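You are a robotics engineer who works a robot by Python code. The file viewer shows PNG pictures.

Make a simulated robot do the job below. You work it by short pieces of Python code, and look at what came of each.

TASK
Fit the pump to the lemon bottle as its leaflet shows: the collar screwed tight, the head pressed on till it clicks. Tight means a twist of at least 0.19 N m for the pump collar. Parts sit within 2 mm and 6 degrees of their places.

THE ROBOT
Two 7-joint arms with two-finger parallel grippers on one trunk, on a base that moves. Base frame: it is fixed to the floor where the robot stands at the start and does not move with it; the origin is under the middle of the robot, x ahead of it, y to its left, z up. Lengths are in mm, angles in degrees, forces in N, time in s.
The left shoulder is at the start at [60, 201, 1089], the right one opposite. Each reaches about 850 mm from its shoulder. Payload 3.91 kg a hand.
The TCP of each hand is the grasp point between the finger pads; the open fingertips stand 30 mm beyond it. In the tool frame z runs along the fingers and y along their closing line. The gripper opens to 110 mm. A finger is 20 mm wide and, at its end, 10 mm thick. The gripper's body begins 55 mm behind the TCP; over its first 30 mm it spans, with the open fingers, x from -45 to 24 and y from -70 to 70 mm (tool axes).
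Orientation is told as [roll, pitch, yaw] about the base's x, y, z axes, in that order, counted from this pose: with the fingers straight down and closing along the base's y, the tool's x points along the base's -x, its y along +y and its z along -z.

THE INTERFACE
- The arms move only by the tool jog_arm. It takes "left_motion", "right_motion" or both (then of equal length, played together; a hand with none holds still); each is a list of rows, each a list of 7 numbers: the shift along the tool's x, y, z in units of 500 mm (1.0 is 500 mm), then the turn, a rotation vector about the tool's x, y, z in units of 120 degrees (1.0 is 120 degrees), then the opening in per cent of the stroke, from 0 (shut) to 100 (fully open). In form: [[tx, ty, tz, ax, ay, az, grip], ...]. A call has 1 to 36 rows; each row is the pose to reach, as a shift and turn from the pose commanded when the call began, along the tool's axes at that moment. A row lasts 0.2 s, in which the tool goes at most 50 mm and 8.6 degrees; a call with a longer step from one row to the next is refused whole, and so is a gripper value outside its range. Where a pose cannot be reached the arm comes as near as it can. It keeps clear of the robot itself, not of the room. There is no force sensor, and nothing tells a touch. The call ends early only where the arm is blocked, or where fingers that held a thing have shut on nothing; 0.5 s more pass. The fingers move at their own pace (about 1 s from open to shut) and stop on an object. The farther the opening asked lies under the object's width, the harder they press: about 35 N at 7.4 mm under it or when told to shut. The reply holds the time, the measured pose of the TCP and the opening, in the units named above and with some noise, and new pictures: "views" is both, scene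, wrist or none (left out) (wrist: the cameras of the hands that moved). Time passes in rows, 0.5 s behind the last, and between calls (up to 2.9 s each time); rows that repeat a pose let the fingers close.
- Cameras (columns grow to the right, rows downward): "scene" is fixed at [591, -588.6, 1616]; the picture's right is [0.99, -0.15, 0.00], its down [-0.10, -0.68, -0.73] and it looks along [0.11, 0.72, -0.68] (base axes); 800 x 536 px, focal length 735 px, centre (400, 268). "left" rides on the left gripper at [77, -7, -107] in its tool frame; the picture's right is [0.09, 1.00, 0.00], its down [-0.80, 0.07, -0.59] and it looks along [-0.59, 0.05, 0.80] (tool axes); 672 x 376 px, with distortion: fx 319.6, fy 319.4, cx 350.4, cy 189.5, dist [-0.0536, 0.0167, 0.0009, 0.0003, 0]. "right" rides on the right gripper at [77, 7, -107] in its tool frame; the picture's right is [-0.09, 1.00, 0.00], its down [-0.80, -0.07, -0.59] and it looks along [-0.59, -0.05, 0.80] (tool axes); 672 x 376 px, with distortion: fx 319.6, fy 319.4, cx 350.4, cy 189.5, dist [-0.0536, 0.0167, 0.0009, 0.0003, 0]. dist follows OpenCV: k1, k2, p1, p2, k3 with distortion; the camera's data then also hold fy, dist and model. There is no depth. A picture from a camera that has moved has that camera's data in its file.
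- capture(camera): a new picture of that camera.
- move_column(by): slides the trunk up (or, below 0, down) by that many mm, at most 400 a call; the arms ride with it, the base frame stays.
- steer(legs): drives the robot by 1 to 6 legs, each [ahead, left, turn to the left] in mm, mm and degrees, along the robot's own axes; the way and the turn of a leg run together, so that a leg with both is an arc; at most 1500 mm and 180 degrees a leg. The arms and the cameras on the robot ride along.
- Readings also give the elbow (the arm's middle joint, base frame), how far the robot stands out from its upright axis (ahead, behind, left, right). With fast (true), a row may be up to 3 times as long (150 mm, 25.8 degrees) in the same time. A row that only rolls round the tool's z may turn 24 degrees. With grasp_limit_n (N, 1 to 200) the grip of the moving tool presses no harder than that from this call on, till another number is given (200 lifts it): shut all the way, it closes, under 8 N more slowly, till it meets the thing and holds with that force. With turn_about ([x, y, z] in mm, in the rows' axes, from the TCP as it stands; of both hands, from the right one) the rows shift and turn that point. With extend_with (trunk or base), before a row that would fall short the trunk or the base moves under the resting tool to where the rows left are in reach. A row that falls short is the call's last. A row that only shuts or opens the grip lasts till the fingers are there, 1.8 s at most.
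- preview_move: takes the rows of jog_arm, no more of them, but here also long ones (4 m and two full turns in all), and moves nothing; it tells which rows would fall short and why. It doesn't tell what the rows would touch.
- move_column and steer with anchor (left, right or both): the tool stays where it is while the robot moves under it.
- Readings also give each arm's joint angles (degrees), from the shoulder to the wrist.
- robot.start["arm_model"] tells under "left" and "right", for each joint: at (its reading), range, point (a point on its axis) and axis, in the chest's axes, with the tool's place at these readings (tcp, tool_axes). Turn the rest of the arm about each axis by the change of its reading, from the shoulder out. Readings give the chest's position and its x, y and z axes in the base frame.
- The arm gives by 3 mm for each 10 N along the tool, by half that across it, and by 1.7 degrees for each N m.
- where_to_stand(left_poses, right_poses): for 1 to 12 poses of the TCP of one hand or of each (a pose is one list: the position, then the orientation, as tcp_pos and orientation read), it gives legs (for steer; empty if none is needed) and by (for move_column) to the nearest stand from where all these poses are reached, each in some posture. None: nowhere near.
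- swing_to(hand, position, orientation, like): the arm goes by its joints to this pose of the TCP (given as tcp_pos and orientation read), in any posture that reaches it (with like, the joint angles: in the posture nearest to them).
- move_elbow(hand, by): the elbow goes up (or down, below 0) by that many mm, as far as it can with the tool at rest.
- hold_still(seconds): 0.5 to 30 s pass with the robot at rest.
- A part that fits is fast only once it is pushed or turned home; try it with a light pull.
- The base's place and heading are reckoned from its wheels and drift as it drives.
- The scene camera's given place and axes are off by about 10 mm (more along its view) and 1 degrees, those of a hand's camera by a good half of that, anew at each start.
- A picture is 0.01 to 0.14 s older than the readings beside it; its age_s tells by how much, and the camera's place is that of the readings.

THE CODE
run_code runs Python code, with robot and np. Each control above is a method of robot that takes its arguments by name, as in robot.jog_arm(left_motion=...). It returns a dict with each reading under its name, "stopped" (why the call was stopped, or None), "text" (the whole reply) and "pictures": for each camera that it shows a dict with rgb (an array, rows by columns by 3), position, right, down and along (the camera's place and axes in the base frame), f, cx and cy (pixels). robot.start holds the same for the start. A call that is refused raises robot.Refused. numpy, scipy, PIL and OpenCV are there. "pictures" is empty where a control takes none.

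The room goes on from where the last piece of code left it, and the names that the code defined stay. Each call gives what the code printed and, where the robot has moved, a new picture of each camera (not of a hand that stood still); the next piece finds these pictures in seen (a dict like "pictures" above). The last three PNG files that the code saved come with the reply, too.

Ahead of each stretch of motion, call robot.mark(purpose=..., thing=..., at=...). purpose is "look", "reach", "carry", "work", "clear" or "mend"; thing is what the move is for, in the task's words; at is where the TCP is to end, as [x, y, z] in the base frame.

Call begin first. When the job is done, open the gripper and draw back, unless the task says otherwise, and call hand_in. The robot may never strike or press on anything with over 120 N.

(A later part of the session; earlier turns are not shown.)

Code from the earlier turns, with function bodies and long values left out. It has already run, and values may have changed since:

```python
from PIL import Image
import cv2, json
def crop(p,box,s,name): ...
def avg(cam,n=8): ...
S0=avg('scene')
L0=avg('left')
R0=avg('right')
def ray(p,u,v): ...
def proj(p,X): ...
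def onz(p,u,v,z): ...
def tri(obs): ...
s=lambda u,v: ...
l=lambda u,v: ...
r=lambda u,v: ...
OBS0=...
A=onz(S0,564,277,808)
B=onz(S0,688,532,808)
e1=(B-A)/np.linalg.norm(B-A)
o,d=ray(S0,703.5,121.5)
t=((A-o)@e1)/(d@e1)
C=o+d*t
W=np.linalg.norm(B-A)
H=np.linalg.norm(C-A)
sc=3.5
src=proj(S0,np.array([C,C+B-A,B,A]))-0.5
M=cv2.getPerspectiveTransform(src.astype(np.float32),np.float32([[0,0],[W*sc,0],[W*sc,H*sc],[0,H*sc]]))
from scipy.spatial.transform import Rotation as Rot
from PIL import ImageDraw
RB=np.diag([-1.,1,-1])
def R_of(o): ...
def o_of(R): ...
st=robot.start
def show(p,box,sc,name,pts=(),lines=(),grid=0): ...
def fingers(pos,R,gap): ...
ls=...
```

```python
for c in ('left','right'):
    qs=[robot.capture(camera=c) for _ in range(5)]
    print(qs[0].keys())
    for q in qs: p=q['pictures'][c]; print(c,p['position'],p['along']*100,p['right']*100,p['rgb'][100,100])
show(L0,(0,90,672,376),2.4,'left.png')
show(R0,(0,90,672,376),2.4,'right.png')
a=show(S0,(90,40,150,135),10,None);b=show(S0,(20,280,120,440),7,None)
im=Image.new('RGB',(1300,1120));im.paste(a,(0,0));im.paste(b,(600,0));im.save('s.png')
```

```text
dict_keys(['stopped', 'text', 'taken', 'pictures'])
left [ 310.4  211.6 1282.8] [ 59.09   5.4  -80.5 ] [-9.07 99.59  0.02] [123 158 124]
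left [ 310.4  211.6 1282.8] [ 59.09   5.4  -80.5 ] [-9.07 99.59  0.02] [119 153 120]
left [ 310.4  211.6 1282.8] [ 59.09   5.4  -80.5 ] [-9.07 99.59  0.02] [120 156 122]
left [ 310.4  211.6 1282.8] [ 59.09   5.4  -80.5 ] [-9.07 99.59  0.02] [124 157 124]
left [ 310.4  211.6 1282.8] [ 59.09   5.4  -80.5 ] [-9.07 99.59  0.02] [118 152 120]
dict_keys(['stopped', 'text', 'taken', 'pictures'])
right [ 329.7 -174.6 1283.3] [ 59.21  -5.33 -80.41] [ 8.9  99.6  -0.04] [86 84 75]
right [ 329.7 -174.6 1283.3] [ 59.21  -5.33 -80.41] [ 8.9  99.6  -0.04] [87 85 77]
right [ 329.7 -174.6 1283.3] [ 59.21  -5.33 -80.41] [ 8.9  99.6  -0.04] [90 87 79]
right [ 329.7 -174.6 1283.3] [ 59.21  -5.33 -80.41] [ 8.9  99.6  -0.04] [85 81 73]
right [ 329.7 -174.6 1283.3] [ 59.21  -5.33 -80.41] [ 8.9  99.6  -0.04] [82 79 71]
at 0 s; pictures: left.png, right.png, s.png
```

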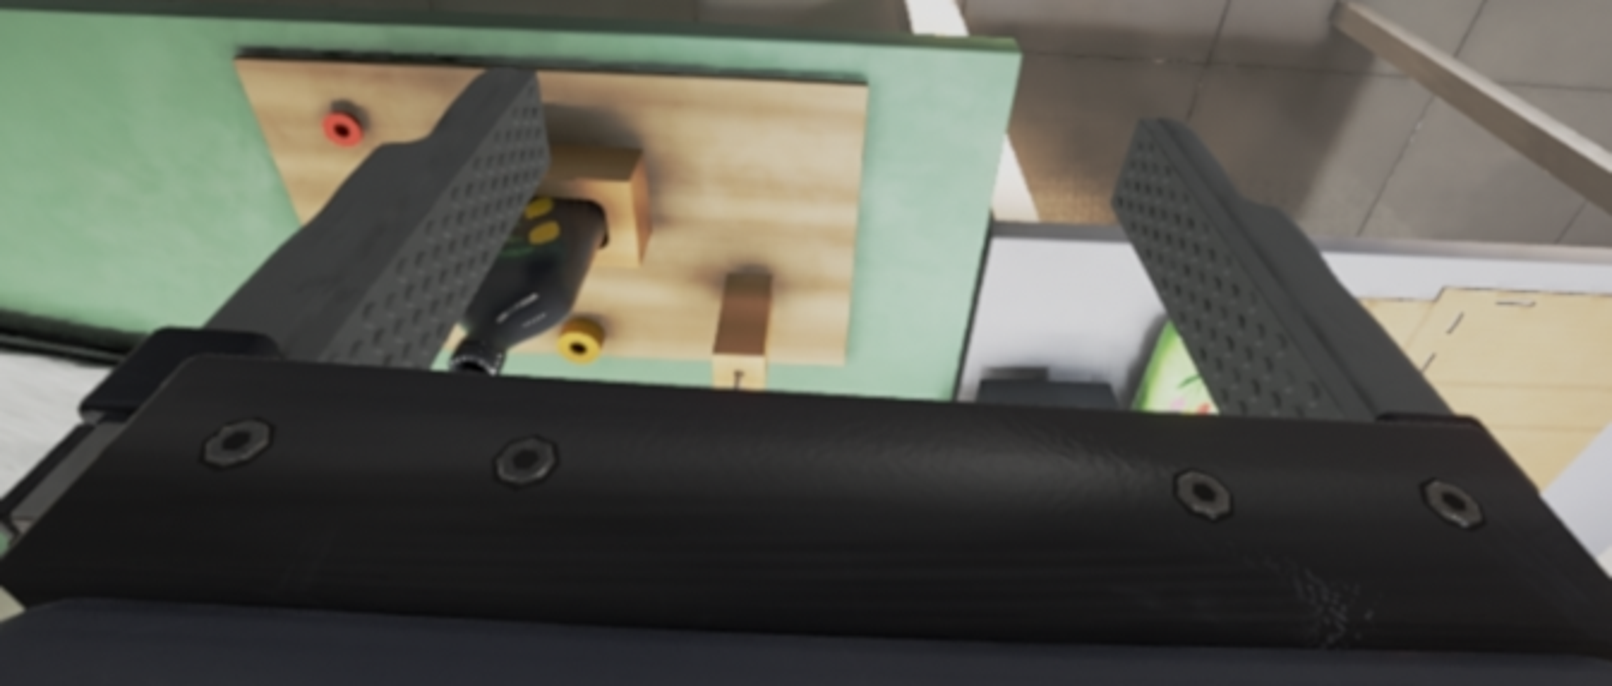

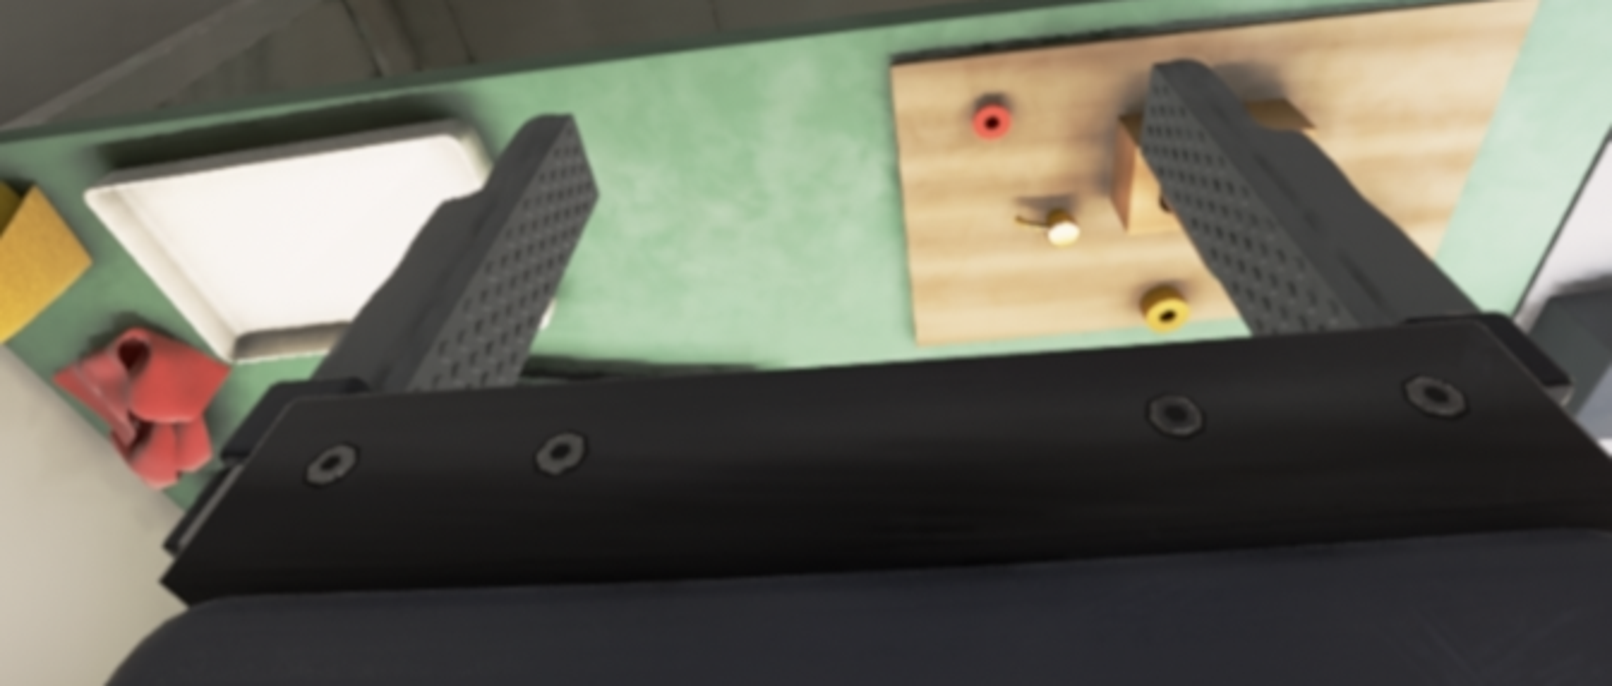

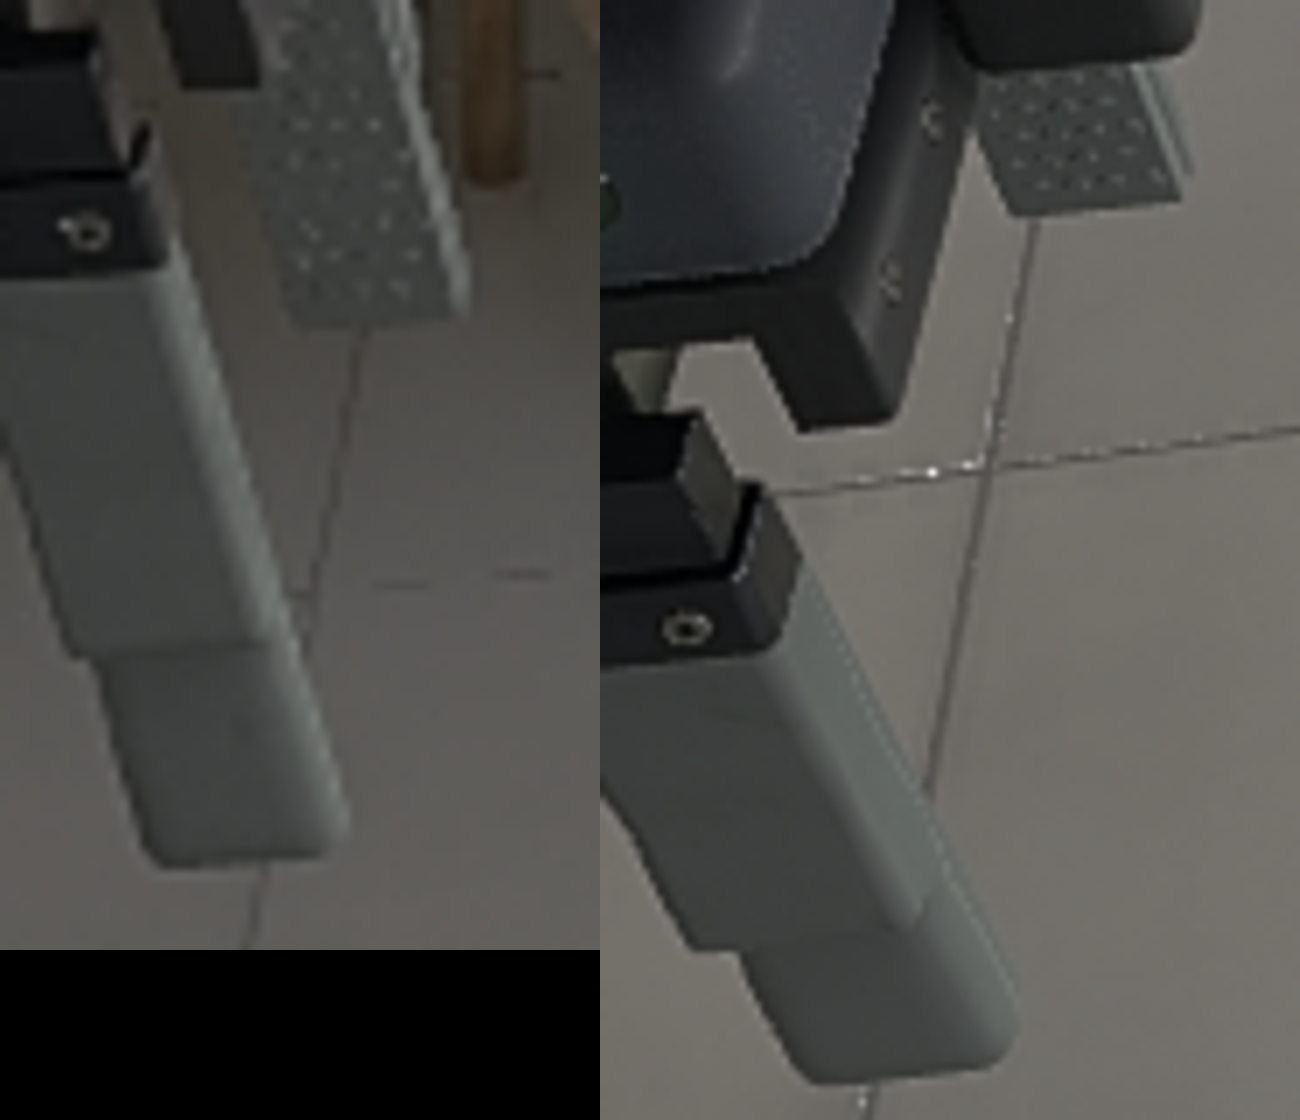

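```python
from scipy.optimize import least_squares
def mount(sg):
    c=np.array([77.,7.*sg,-107.])
    al=np.array([-0.5921,-0.0533*sg,0.8041]); al/=np.linalg.norm(al)
    ri=np.cross(al,[0,0,1.]); ri/=np.linalg.norm(ri)
    return c,np.c_[ri,np.cross(al,ri),al]
MOUNT={'left':mount(-1),'right':mount(1)}
def camR(p):
    U,_,V=np.linalg.svd(np.c_[p['right'],p['down'],p['along']]); return U@V
def tool_of(p,h):
    c,Rm=MOUNT[h]; R=camR(p)@Rm.T; return p['position']-R@c,R
for h,p in (('left',L0),('right',R0)):
    t,R=tool_of(p,h); print(t,o_of(R))
CORR={k:np.zeros(6) for k in ('scene','left','right')}
def fix(p,cam,corr=None,dp=None):
    c=(corr or CORR)[cam]; R=camR(p); q=dict(p)
    q['position']=p['position']+R@c[:3]; R=R@Rot.from_rotvec(np.radians(c[3:])).as_matrix()
    if dp is not None:
        q['position']=q['position']+dp[:3]; R=Rot.from_rotvec(np.radians(dp[3:])).as_matrix()@R
    q['right'],q['down'],q['along']=R.T; return q
def toolcam(h,corr=None):
    c,Rm=MOUNT[h]; q={k:v for k,v in L0.items() if k!='rgb'}; q['position']=c; q['right'],q['down'],q['along']=Rm.T
    return fix(q,h,corr)
f34=lambda u,v:(130+u/3.4,90+v/3.4); f24=lambda u,v:(u/2.4,90+v/2.4)
PADS=[(10,-55,30),(-10,-55,30),(10,55,30),(-10,55,30)]
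TOBS=[('left',X,f34(*uv)) for X,uv in zip(PADS,[(318,97),(339,225),(1171,168),(1132,287)])]+[('right',X,f34(*uv)) for X,uv in zip(PADS,[(370,161),(408,276),(1193,91),(1174,215)])]
SCR={'left':[f24(*a) for a in [(237,442),(526,461),(1204,494),(1453,503)]],'right':[f24(*a) for a in [(331,464),(561,452),(1176,415),(1436,396)]]}
def w_of(p,h,X):
    t,R=tool_of(p,h); return R@np.array(X,float)+t
SOBS0=[(w_of(R0,'right',(10,55,30)),(20+412/7,280+217/7)),(w_of(R0,'right',(-10,55,30)),(20+583/7,280+201/7)),(w_of(L0,'left',(10,55,30)),(90+29.7,40+33.1)),(w_of(L0,'left',(-10,55,30)),(90+45.6,40+31.9))]
S0['cam']='scene';L0['cam']='left';R0['cam']='right'
OBS0['t_nl']=[s(33,241),(L0,*f34(1005,76))]
names=list(OBS0)
def res0(x):
    corr={'scene':x[0:6],'left':x[6:12],'right':x[12:18]}; sx,sz,y1,y2=x[18:22]; Pw=dict(zip(names,x[22:].reshape(-1,3)))
    out=[corr['scene']/[10,10,20,1,1,1],corr['left']/[6,6,12,.6,.6,.6],corr['right']/[6,6,12,.6,.6,.6]]
    tc={h:toolcam(h,corr) for h in ('left','right')}
    for h,X,uv in TOBS: out.append((proj(tc[h],np.array(X,float))-uv)/0.7)
    for h in SCR: out.append(((proj(tc[h],np.array([[sx,y,sz] for y in (-y2,-y1,y1,y2)]))-SCR[h])/0.5).ravel())
    F={'scene':fix(S0,'scene',corr),'left':fix(L0,'left',corr),'right':fix(R0,'right',corr)}
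    for X,uv in SOBS0: out.append((proj(F['scene'],X)-uv)/0.8)
    for k in names:
        for p,u,v in OBS0[k]: out.append((proj(F[p['cam']],Pw[k])-(u,v))/0.6)
    for g in (('b_nl','b_fl','b_fr','b_nr'),('h_nl','h_fl','h_fr'),('stand','st_nl','st_nr')):
        z=np.array([Pw[k][2] for k in g]); out.append((z-z.mean())/0.2)
    return np.concatenate(out)
x0=np.r_[np.zeros(18),24,-62,30,55,np.concatenate([tri(OBS0[k])[0] for k in names])]
sol=least_squares(res0,x0,loss='soft_l1');x=sol.x
sd=np.sqrt(np.diag(np.linalg.inv(sol.jac.T@sol.jac)))
print(x[:18].reshape(3,6),sd[:18].reshape(3,6),x[18:22]);print(sol.fun)
PW0=dict(zip(names,x[22:].reshape(-1,3)))
for k,e in zip(names,sd[22:].reshape(-1,3)):print(k,PW0[k],e)
CORR={'scene':x[0:6],'left':x[6:12],'right':x[12:18]}
```

```text
[ 387.24  218.69 1175.69] [0.   0.08 0.06]
[ 406.7 -181.6 1176.3] [-0.02  0.    0.03]
[[ 2.86  8.87 32.81 -0.42  0.03 -0.3 ]
 [-0.12  0.29 12.33  0.34  0.16  0.24]
 [-3.7   1.65  6.58  0.03 -0.15  0.17]] [[2.73 2.39 3.43 0.16 0.21 0.22]
 [0.42 0.71 0.4  0.26 0.14 0.08]
 [0.23 0.73 0.41 0.27 0.11 0.08]] [ 24.65 -64.03  24.11  43.94]
[ 0.29  0.89  1.64 -0.42  0.03 -0.3  -0.02  0.05  1.03  0.57  0.26  0.4
 -0.62  0.27  0.55  0.05 -0.26  0.28  0.02 -0.48 -0.23  3.23  0.4  -2.07
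 -1.6   1.12 -0.19 -1.72  0.69  1.28 -0.75 -1.85 -1.11  1.51  0.25 -0.2
 -0.09 -0.48 -0.26  0.2   0.3   0.44  0.02 -0.16  0.07  0.31  0.16 -0.16
  0.01  0.09 -0.41  0.14  0.61 -0.1  -1.28 -0.39  0.15 -0.26  0.03  0.3
 -0.24  0.16  0.44  0.01  0.2   0.59  0.59 -0.21  0.09 -0.11 -0.16 -0.25
  0.47 -0.73 -0.48 -0.16 -0.37 -0.45  0.11 -0.13 -0.04  0.14 -0.13 -0.33
 -0.22  0.52  0.15  0.05  0.35  0.59 -0.16  0.47  0.57  0.44 -0.63  0.79
  0.38  1.4   0.45  0.26  0.33 -0.85  0.36 -0.25 -0.15 -0.55  0.15  0.07
  0.1  -0.24 -0.18 -0.43 -0.49  0.15 -0.17 -0.79 -0.59  0.16 -0.17  0.22
  0.13  0.33  0.11 -0.11 -0.06 -0.14 -0.03  0.1   0.01 -0.08  0.01  0.04
 -0.06  0.15 -0.14 -0.  ]
b_nl [529.95 251.17 806.61] [1.91 1.35 2.29]
b_fl [787.32 260.39 806.63] [3.01 1.96 2.3 ]
b_fr [ 801.18 -156.8   806.62] [3.28 1.24 2.3 ]
b_nr [ 543.18 -165.16  806.6 ] [2.   1.06 2.29]
gasket [ 585.32 -100.29  818.08] [2.07 0.94 2.26]
collar [766.13  42.42 827.99] [2.71 1.22 2.7 ]
head [675.48 -46.81 828.41] [2.46 1.54 3.05]
bottle [624.89  46.62 989.27] [1.63 0.99 1.66]
stand [711.33 178.05 898.  ] [2.23 1.33 2.04]
h_nl [588.46 101.7  850.77] [1.95 1.03 2.05]
h_fl [659.36 104.05 850.78] [2.19 1.13 2.05]
h_fr [662.77  -9.17 850.76] [2.23 1.15 2.06]
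st_nl [692.61 195.33 897.94] [2.09 1.43 2.04]
st_nr [693.56 160.57 897.97] [2.1  1.23 2.04]
t_nl [501.96 349.51 798.57] [2.02 1.86 3.08]
at 0 s; pictures: none, as the robot has not moved
```

```python
robot.mark(purpose='reach',thing='gasket of the pump',at=[616,-152,1176])
last=robot.steer(legs=[[210,30,0]]); print(last['text'])
def snap(cam,n=6):
    p=avg(cam,n); p['cam']=cam; return p
S1,L1,R1=snap('scene'),snap('left'),snap('right')
for h,p in (('left',L1),('right',R1)):
    t,R=tool_of(p,h); print(t,o_of(R))
    show(p,(0,0,672,280),2.4,h+'.png',pts=[proj(fix(p,h),X) for X in PW0.values()])
```

```text
time: 2.2
left_tcp_pos: [596.7, 249.5, 1177.3]
left_orientation: [0.0, 0.0, 0.2]
left_finger_gap: 110.0
left_joint angles: [-14.1, 5.2, 0.4, 94.9, -19.5, 85.4, 17.1]
left_elbow: [296.3, 339.5, 1407.2]
right_tcp_pos: [616.2, -152.9, 1177.6]
right_orientation: [0.0, 0.1, 0.1]
right_finger_gap: 110.1
right_joint angles: [-7.9, 10.2, 12.9, 91.5, -21.0, 86.2, 23.7]
right_elbow: [328.3, -276.1, 1402.2]
trunk travel left (down, up): [-533.0, 57.0]
robot x, y, heading: [206.0, 27.9, -0.0]
stands out: [456.0, 287.0, 380.0, 381.0]
chest position: [210.8, 29.2, 1088.1]
chest axes: [[1.0, 0.0028, -0.0012], [-0.0028, 1.0, -0.0001], [0.0012, 0.0001, 1.0]]
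[ 596.54  247.79 1175.91] [-0.02  0.14 -0.06]
[ 616.68 -153.07 1176.7 ] [0.04 0.07 0.12]
at 2 s; pictures: scene, right, left, left.png, right.png
```

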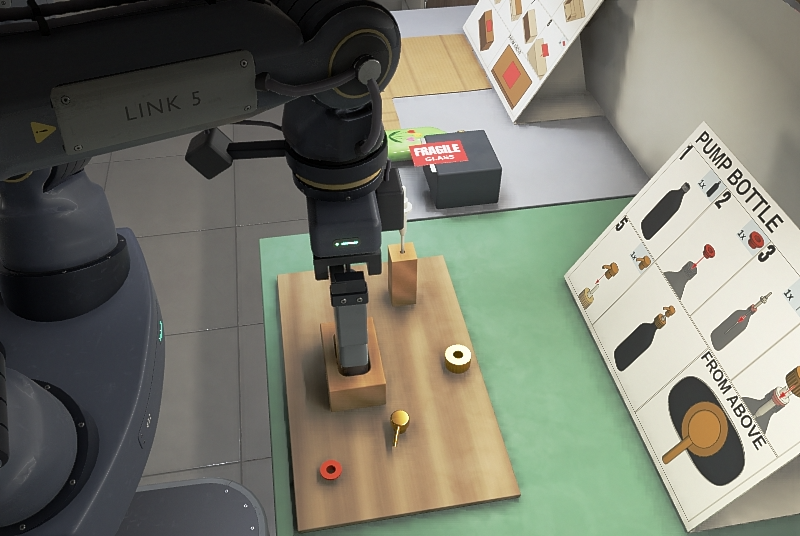

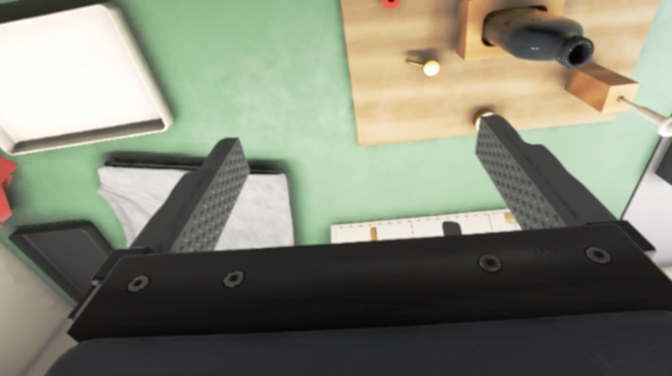

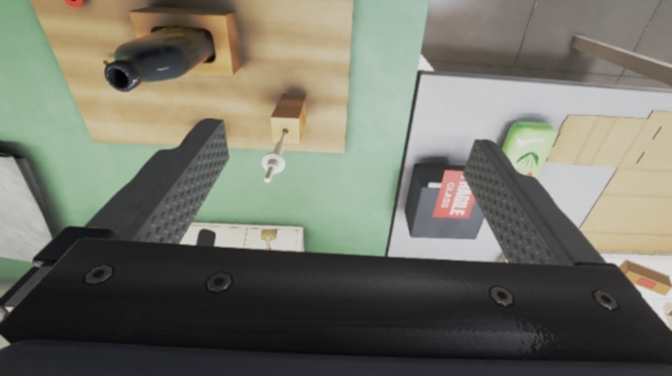

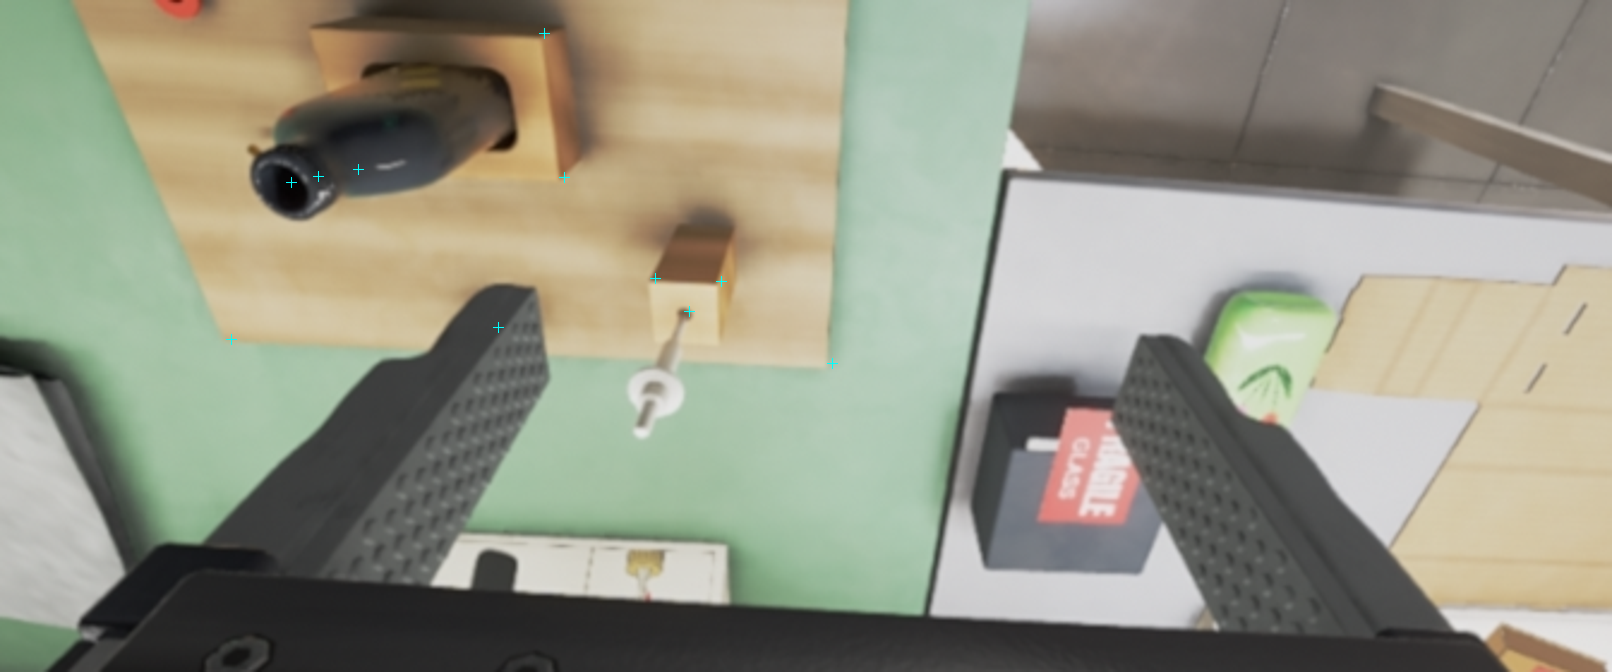

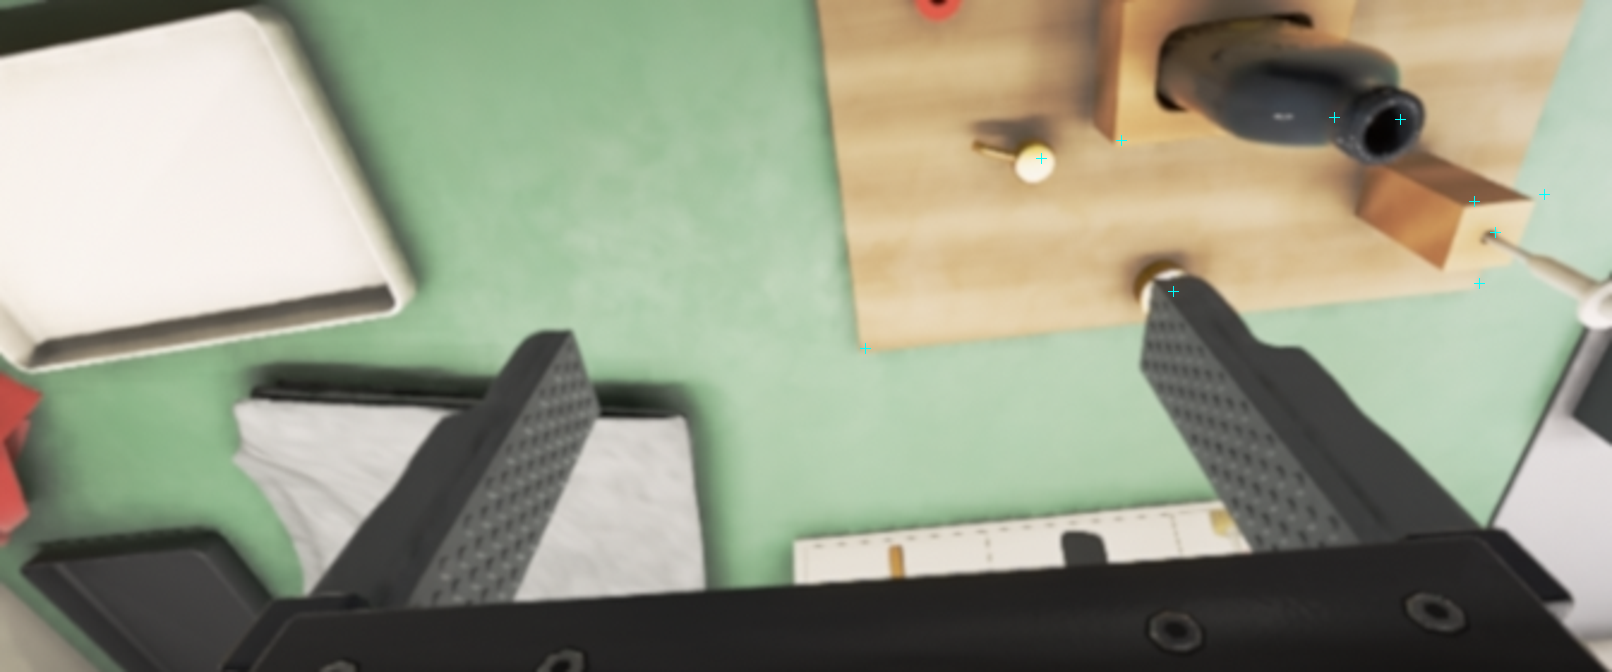

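```python
show(L1,(80,0,360,190),5.5,'left.png')
show(R1,(340,0,672,160),4.8,'right.png')
a=show(S0,(380,178,430,270),12,None);b=show(S0,(325,260,375,300),12,None);c=show(S0,(310,450,350,490),12,None)
im=Image.new('RGB',(1200,1104));im.paste(a,(0,0));im.paste(b,(600,0));im.paste(c,(600,500));im.save('s.png')
```

```text
at 2 s; pictures: left.png, right.png, s.png
```

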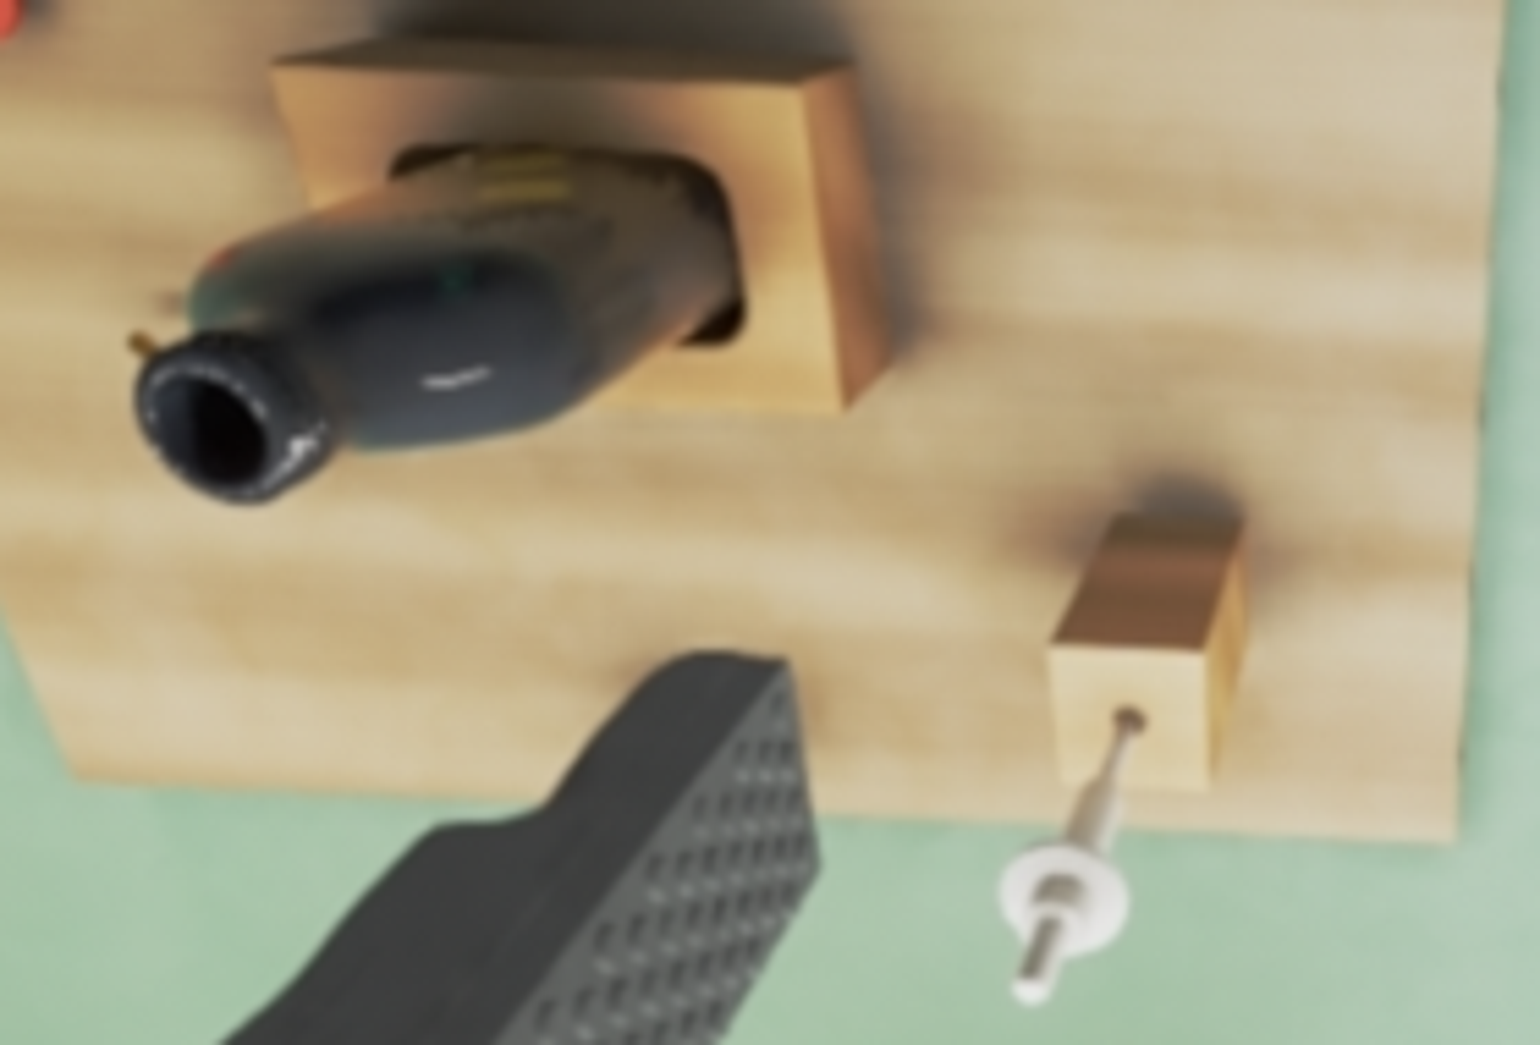

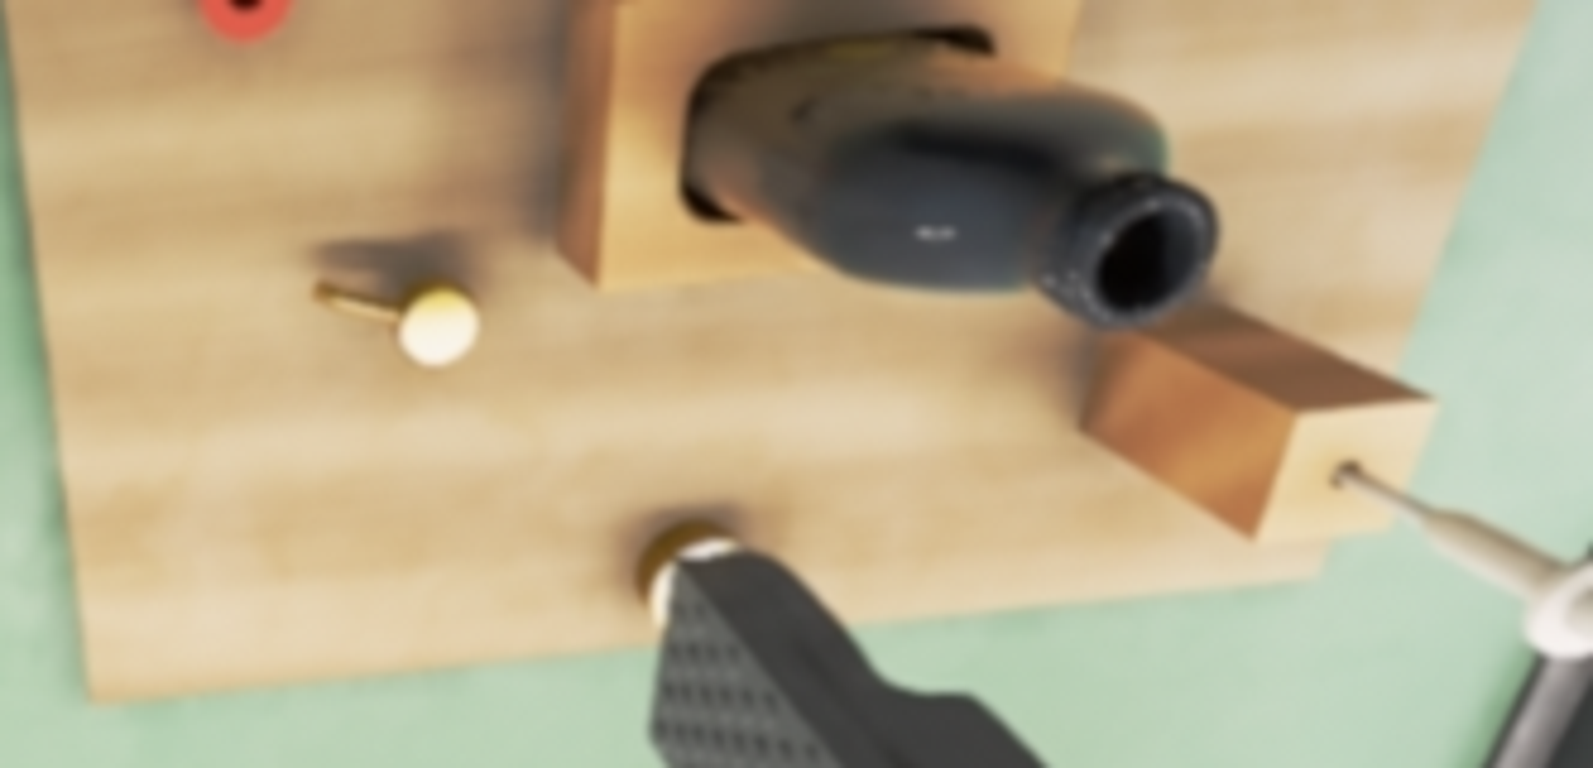

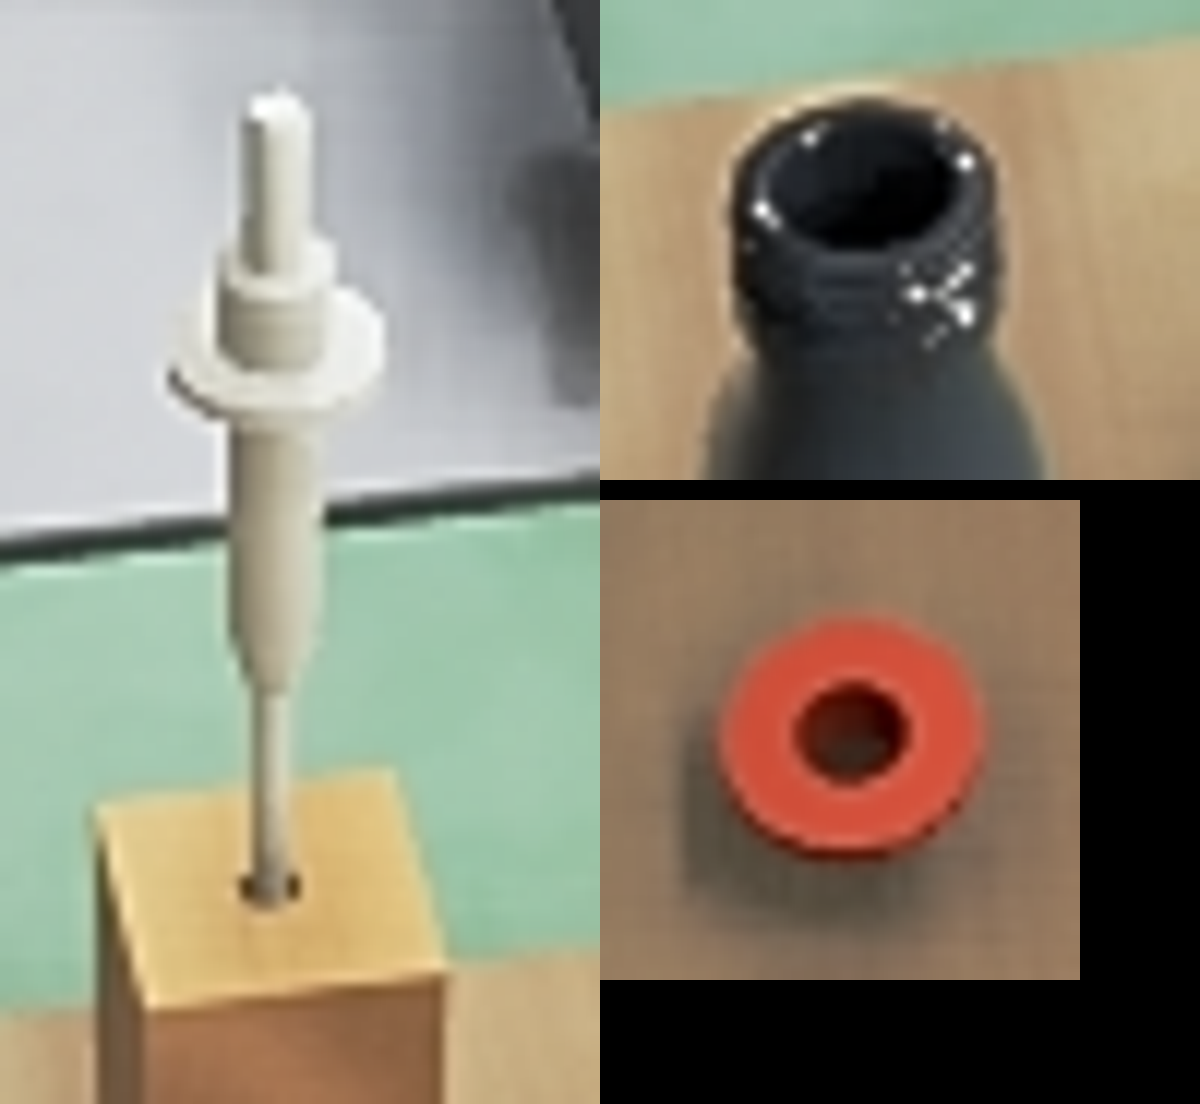

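```python
PICS={'S0':S0,'L0':L0,'R0':R0,'L1':L1,'R1':R1}
for k,p in PICS.items(): p['id']=k
OBS={k:[(p['id'],u,v,0.6) for p,u,v in o] for k,o in OBS0.items()}
def add(pid,org,sc,d,sig=0.5):
    for k,(u,v) in d.items():
        OBS[k]=[o for o in OBS.get(k,[]) if o[0]!=pid]+[(pid,org[0]+u/sc,org[1]+v/sc,sig)]
add('L1',(80,0),5.5,{'h_nr':(272,66),'h_nl':(802,85),'h_fl':(843,411),'b_fr':(76,778),'b_fl':(1455,842),'st_nr':(1048,644),'st_nl':(1205,651),'st_fl':(1207,790),'st_fr':(1061,784),'stand':(1129,718),'flange':(1063,901),'stem':(1030,990),'bottle':(213,431),'boss':(1053,921)})
add('R1',(340,0),4.8,{'h_fr':(597,291),'b_fr':(90,704),'b_fl':(1318,576),'head':(439,331),'st_nr':(1297,412),'st_nl':(1440,398),'st_fr':(1255,542),'stand':(1346,473),'bottle':(1150,255)})
add('S0',(380,178),12,{'st_nl':(97,806),'st_fl':(392,770),'st_fr':(444,972),'st_nr':(148,1010),'stand':(269,886),'flange':(276,347),'stem':(277,108),'boss':(276,260)},0.4)
add('S0',(325,260),12,{'bottle':(262,183)},0.4); add('S0',(310,450),12,{'gasket':(252,233)},0.4)
OBS['bottle']=[o for o in OBS['bottle'] if o[0]!='L0']
SOBS=[('R0',(10,55,30),SOBS0[0][1]),('R0',(-10,55,30),SOBS0[1][1]),('L0',(10,55,30),SOBS0[2][1]),('L0',(-10,55,30),SOBS0[3][1])]
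GROUPS=[('b_nl','b_fl','b_fr','b_nr'),('h_nl','h_fl','h_fr','h_nr'),('stand','st_nl','st_nr','st_fl','st_fr')]
def BA(verbose=True):
    global CORR,PW,DP,FIX,PADC
    names=[k for k in OBS if len(OBS[k])>1]; ids=[k for k,p in PICS.items() if p['cam']!='scene']
    n0=28; n1=n0+6*len(ids)
    def unpack(x):
        corr={'scene':x[0:6],'left':x[6:12],'right':x[12:18]}; dp=dict(zip(ids,x[n0:n1].reshape(-1,6))); F={};RAW={}
        for k,p in PICS.items():
            if p['cam']=='scene': F[k]=fix(p,'scene',corr); continue
            d=dp[k].copy()
            if k in('L0','R0'):
                d[:2]+=x[22:24]+np.radians(x[24])*np.array([-p['position'][1],p['position'][0]]); d[5]+=x[24]
            RAW[k]=fix(p,'z',{'z':np.zeros(6)},d); F[k]=fix(RAW[k],p['cam'],corr)
        return corr,dp,F,RAW,dict(zip(names,x[n1:].reshape(-1,3)))
    def res(x,lab=None):
        corr,dp,F,RAW,Pw=unpack(x); sx,sz,y1,y2=x[18:22]; pc=x[25:28]
        pad=lambda X:np.array(X,float)+pc*np.sign(X)
        out=[corr['scene']/[10,10,20,1,1,1],corr['left']/[6,6,12,.6,.6,.6],corr['right']/[6,6,12,.6,.6,.6],x[22:25]/[4,4,.3],pc/[.7,.4,.5],(x[n0:n1].reshape(-1,6)/[.6,.6,.6,.06,.06,.06]).ravel()]
        tc={h:toolcam(h,corr) for h in ('left','right')}
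        for h,X,uv in TOBS:
            out.append((proj(tc[h],pad(X))-uv)/0.7)
            if lab is not None: lab.append((h,X,out[-1]))
        for h in SCR: out.append(((proj(tc[h],np.array([[sx,y,sz] for y in (-y2,-y1,y1,y2)]))-SCR[h])/0.5).ravel())
        for k,X,uv in SOBS:
            out.append((proj(F['S0'],w_of(RAW[k],PICS[k]['cam'],pad(X)))-uv)/0.7)
            if lab is not None: lab.append((k,X,out[-1]))
        for k in names:
            for i,u,v,sg in OBS[k]:
                out.append((proj(F[i],Pw[k])-(u,v))/sg)
                if lab is not None: lab.append((k,i,out[-1]))
        for g in GROUPS:
            z=np.array([Pw[k][2] for k in g]); out.append((z-z.mean())/0.2)
        return np.concatenate(out)
    x0=np.r_[CORR['scene'],CORR['left'],CORR['right'],24.6,-64,24,44,np.zeros(6+6*len(ids)),np.concatenate([tri([(fix(PICS[i],PICS[i]['cam']),u,v) for i,u,v,_ in OBS[k]])[0] for k in names])]
    sol=least_squares(res,x0,loss='soft_l1',max_nfev=25);x=sol.x
    sd=np.sqrt(np.diag(np.linalg.inv(sol.jac.T@sol.jac)))
    CORR,DP,FIX,_,PW=unpack(x);PADC=x[25:28]
    if verbose:
        print(x[:18].reshape(3,6),x[18:28]); lab=[];res(x,lab)
        print([a for a in lab if np.abs(a[2]).max()>1.5]); print(DP)
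        for k,e in zip(names,sd[n1:].reshape(-1,3)):print(k,PW[k],e)
BA()
```

```text
Traceback (most recent call last):
  File "code10", line 55, in <module>
    BA()
    ~~^^
  File "code10", line 48, in BA
    sol=least_squares(res,x0,loss='soft_l1',max_nfev=25);x=sol.x
  File "code10", line 45, in res
    z=np.array([Pw[k][2] for k in g]); out.append((z-z.mean())/0.2)
                ~~^^^
KeyError: 'h_nr'
at 2 s; pictures: none, as the robot has not moved
```

```python
add('S0',(250,170),3.5,{'h_nr':(279,776)},0.6)
import time;t=time.time();BA();print(time.time()-t)
```

```text
[[ 4.97  9.44 30.03 -0.53  0.03 -0.16]
 [-0.54  0.91 11.78  0.52  0.29  0.2 ]
 [-3.45  2.38  5.8   0.25 -0.26  0.18]] [ 23.02 -63.56  24.95  45.46   1.45  -1.65  -0.13  -0.54   0.4   -0.03]
[('boss', 'L1', array([0.17, 1.88]))]
{'L0': array([ 0.07, -0.02, -0.1 , -0.01,  0.01, -0.01]), 'R0': array([-0.03, -0.02,  0.33,  0.02, -0.03,  0.01]), 'L1': array([-0.01, -0.01,  0.01, -0.  ,  0.  ,  0.02]), 'R1': array([-0.04,  0.06, -0.18, -0.01,  0.03, -0.02])}
b_nl [531.24 248.77 805.93] [1.37 1.31 2.25]
b_fl [789.07 257.65 805.95] [1.84 1.31 2.26]
b_fr [ 801.87 -160.8   805.96] [1.96 1.17 2.26]
b_nr [ 543.74 -168.12  805.92] [1.45 1.27 2.25]
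gasket [ 586.24 -103.18  817.08] [1.36 1.09 2.21]
collar [767.62  39.45 826.46] [1.75 1.22 2.56]
head [676.88 -50.56 828.6 ] [1.59 1.15 3.07]
bottle [626.75  43.75 989.96] [0.88 0.7  1.31]
stand [712.6  175.78 896.53] [1.25 0.89 1.74]
h_nl [589.73  99.63 849.91] [1.25 0.93 1.86]
h_fl [660.37 101.2  849.93] [1.37 0.88 1.86]
h_fr [663.99 -12.56 849.92] [1.36 0.91 1.87]
st_nl [694.38 193.14 896.43] [1.21 0.89 1.74]
st_nr [695.46 157.31 896.41] [1.2  0.84 1.73]
t_nl [503.29 347.51 797.31] [1.57 1.81 2.86]
h_nr [593.76 -15.08 849.94] [1.3  0.97 1.86]
st_fl [729.88 193.9  896.47] [1.32 0.96 1.74]
st_fr [730.73 158.74 896.47] [1.31 0.88 1.74]
flange [713.09 175.48 977.4 ] [1.13 0.85 1.59]
stem [ 712.76  175.73 1009.86] [1.03 0.81 1.47]
boss [712.29 175.89 988.65] [1.29 0.84 1.62]
6.189652442932129
at 2 s; pictures: none, as the robot has not moved
```

```python
CMD={'left':[np.array([596.5,248.3,1176.2]),R_of([0,0.05,0]),110.],'right':[np.array([616.4,-153.,1176.9]),R_of([0,0.05,0.05]),110.]}
LOG=[]
def plan(h,pos,ori=None,gap=None,via=(),speed=40,rspeed=7.5,n=None,gspan=(0,0.8),rspan=(0,1),blend=40):
    p0,R0_,g0=CMD[h]; R1_=R0_ if ori is None else (R_of(ori) if np.ndim(ori)==1 else ori); g1=g0 if gap is None else gap
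    W=[p0]+[np.array(v,float) for v in via]+[np.array(pos,float)]
    pts=[W[0]]
    for i in range(1,len(W)-1):
        a,b=W[i-1]-W[i],W[i+1]-W[i]; la,lb=np.linalg.norm(a),np.linalg.norm(b)
        A=W[i]+a/la*min(blend,la*(0.95 if i==1 else .5)); B=W[i]+b/lb*min(blend,lb*(0.95 if i==len(W)-2 else .5))
        pts+=[(1-t)**2*A+2*t*(1-t)*W[i]+t*t*B for t in np.linspace(0,1,15)]
    pts=np.array(pts+[W[-1]]); sl=np.r_[0,np.cumsum(np.linalg.norm(np.diff(pts,axis=0),axis=1))]
    rv=Rot.from_matrix(R0_.T@R1_).as_rotvec(degrees=True)
    ease=lambda t:0.5*t+0.5*(3*t*t-2*t**3)
    if n is None: n=int(max(1,np.ceil(1.25*sl[-1]/speed),np.ceil(1.25*np.linalg.norm(rv)/rspeed/(rspan[1]-rspan[0]))))
    rows=[]
    for i in range(1,n+1):
        t=i/n; p=np.array([np.interp(ease(t)*sl[-1],sl,pts[:,k]) for k in range(3)]) if sl[-1]>1e-6 else p0
        tr=ease(np.clip((t-rspan[0])/(rspan[1]-rspan[0]),0,1)); tg=np.clip((t-gspan[0])/(gspan[1]-gspan[0]),0,1)
        rows.append([float(v) for v in np.r_[R0_.T@(p-p0)/500,rv*tr/120,np.clip((g0+(g1-g0)*tg)/1.1,0,100)]])
    return rows,[W[-1],R1_,g1]
def run(plans,quiet=False,**kw):
    global last
    last=robot.jog_arm(**{h+'_motion':pl[0] for h,pl in plans.items()},**kw)
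    for h,pl in plans.items():
        CMD[h]=pl[1]; m=np.array(last[h+'_tcp_pos']); LOG.append((h,pl[1][0].copy(),m))
        if not quiet: print(h,'t',last['time'],'cmd',pl[1][0],o_of(pl[1][1]),'meas-cmd',m-pl[1][0],last[h+'_orientation'],'gap',last[h+'_finger_gap'],'q',last[h+'_joint angles'],'chest',last['chest position'])
    if last['stopped']: print('STOPPED',last['text'])
    return last
def go(h,pos,ori=None,gap=None,limit=None,**kw):
    return run({h:plan(h,pos,ori,gap,**kw)},**({'grasp_limit_n':limit} if limit else {}))
def grip(h,gap,limit=None): return go(h,CMD[h][0],None,gap,limit,n=1)
def circ(c,r,n=48,R=np.eye(3)):
    a=np.linspace(0,2*np.pi,n+1); return np.array(c)+np.c_[r*np.cos(a),r*np.sin(a),0*a]@R.T
robot.mark(purpose='reach',thing='gasket of the pump',at=[586,-103,843])
go('right',[586.2,-103.2,880],[0,0,0],44)
R2=snap('right');S2=snap('scene'); print(tool_of(R2,'right')[0])
F=fix(R2,'right')
show(R2,(200,40,672,280),3.4,'right.png',pts=[proj(F,X) for X in PW.values()],lines=[proj(F,circ(PW['gasket'],13))])
FS=fix(S2,'scene')
show(S2,(270,340,400,500),7,'s.png',lines=[proj(FS,L) for L in fingers(*tool_of(R2,'right'),last['right_finger_gap'])])
```

```text
right t 5.3 cmd [ 586.2 -103.2  880. ] [0. 0. 0.] meas-cmd [-1.6 -0.1  0.5] [-0.1, 0.0, 0.0] gap 43.7 q [-11.0, 37.9, 0.5, 121.1, -40.7, 31.6, 48.5] chest [211.1, 29.4, 1088.0]
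[ 584.15 -102.38  881.1 ]
at 5 s; pictures: scene, right, right.png, s.png
```

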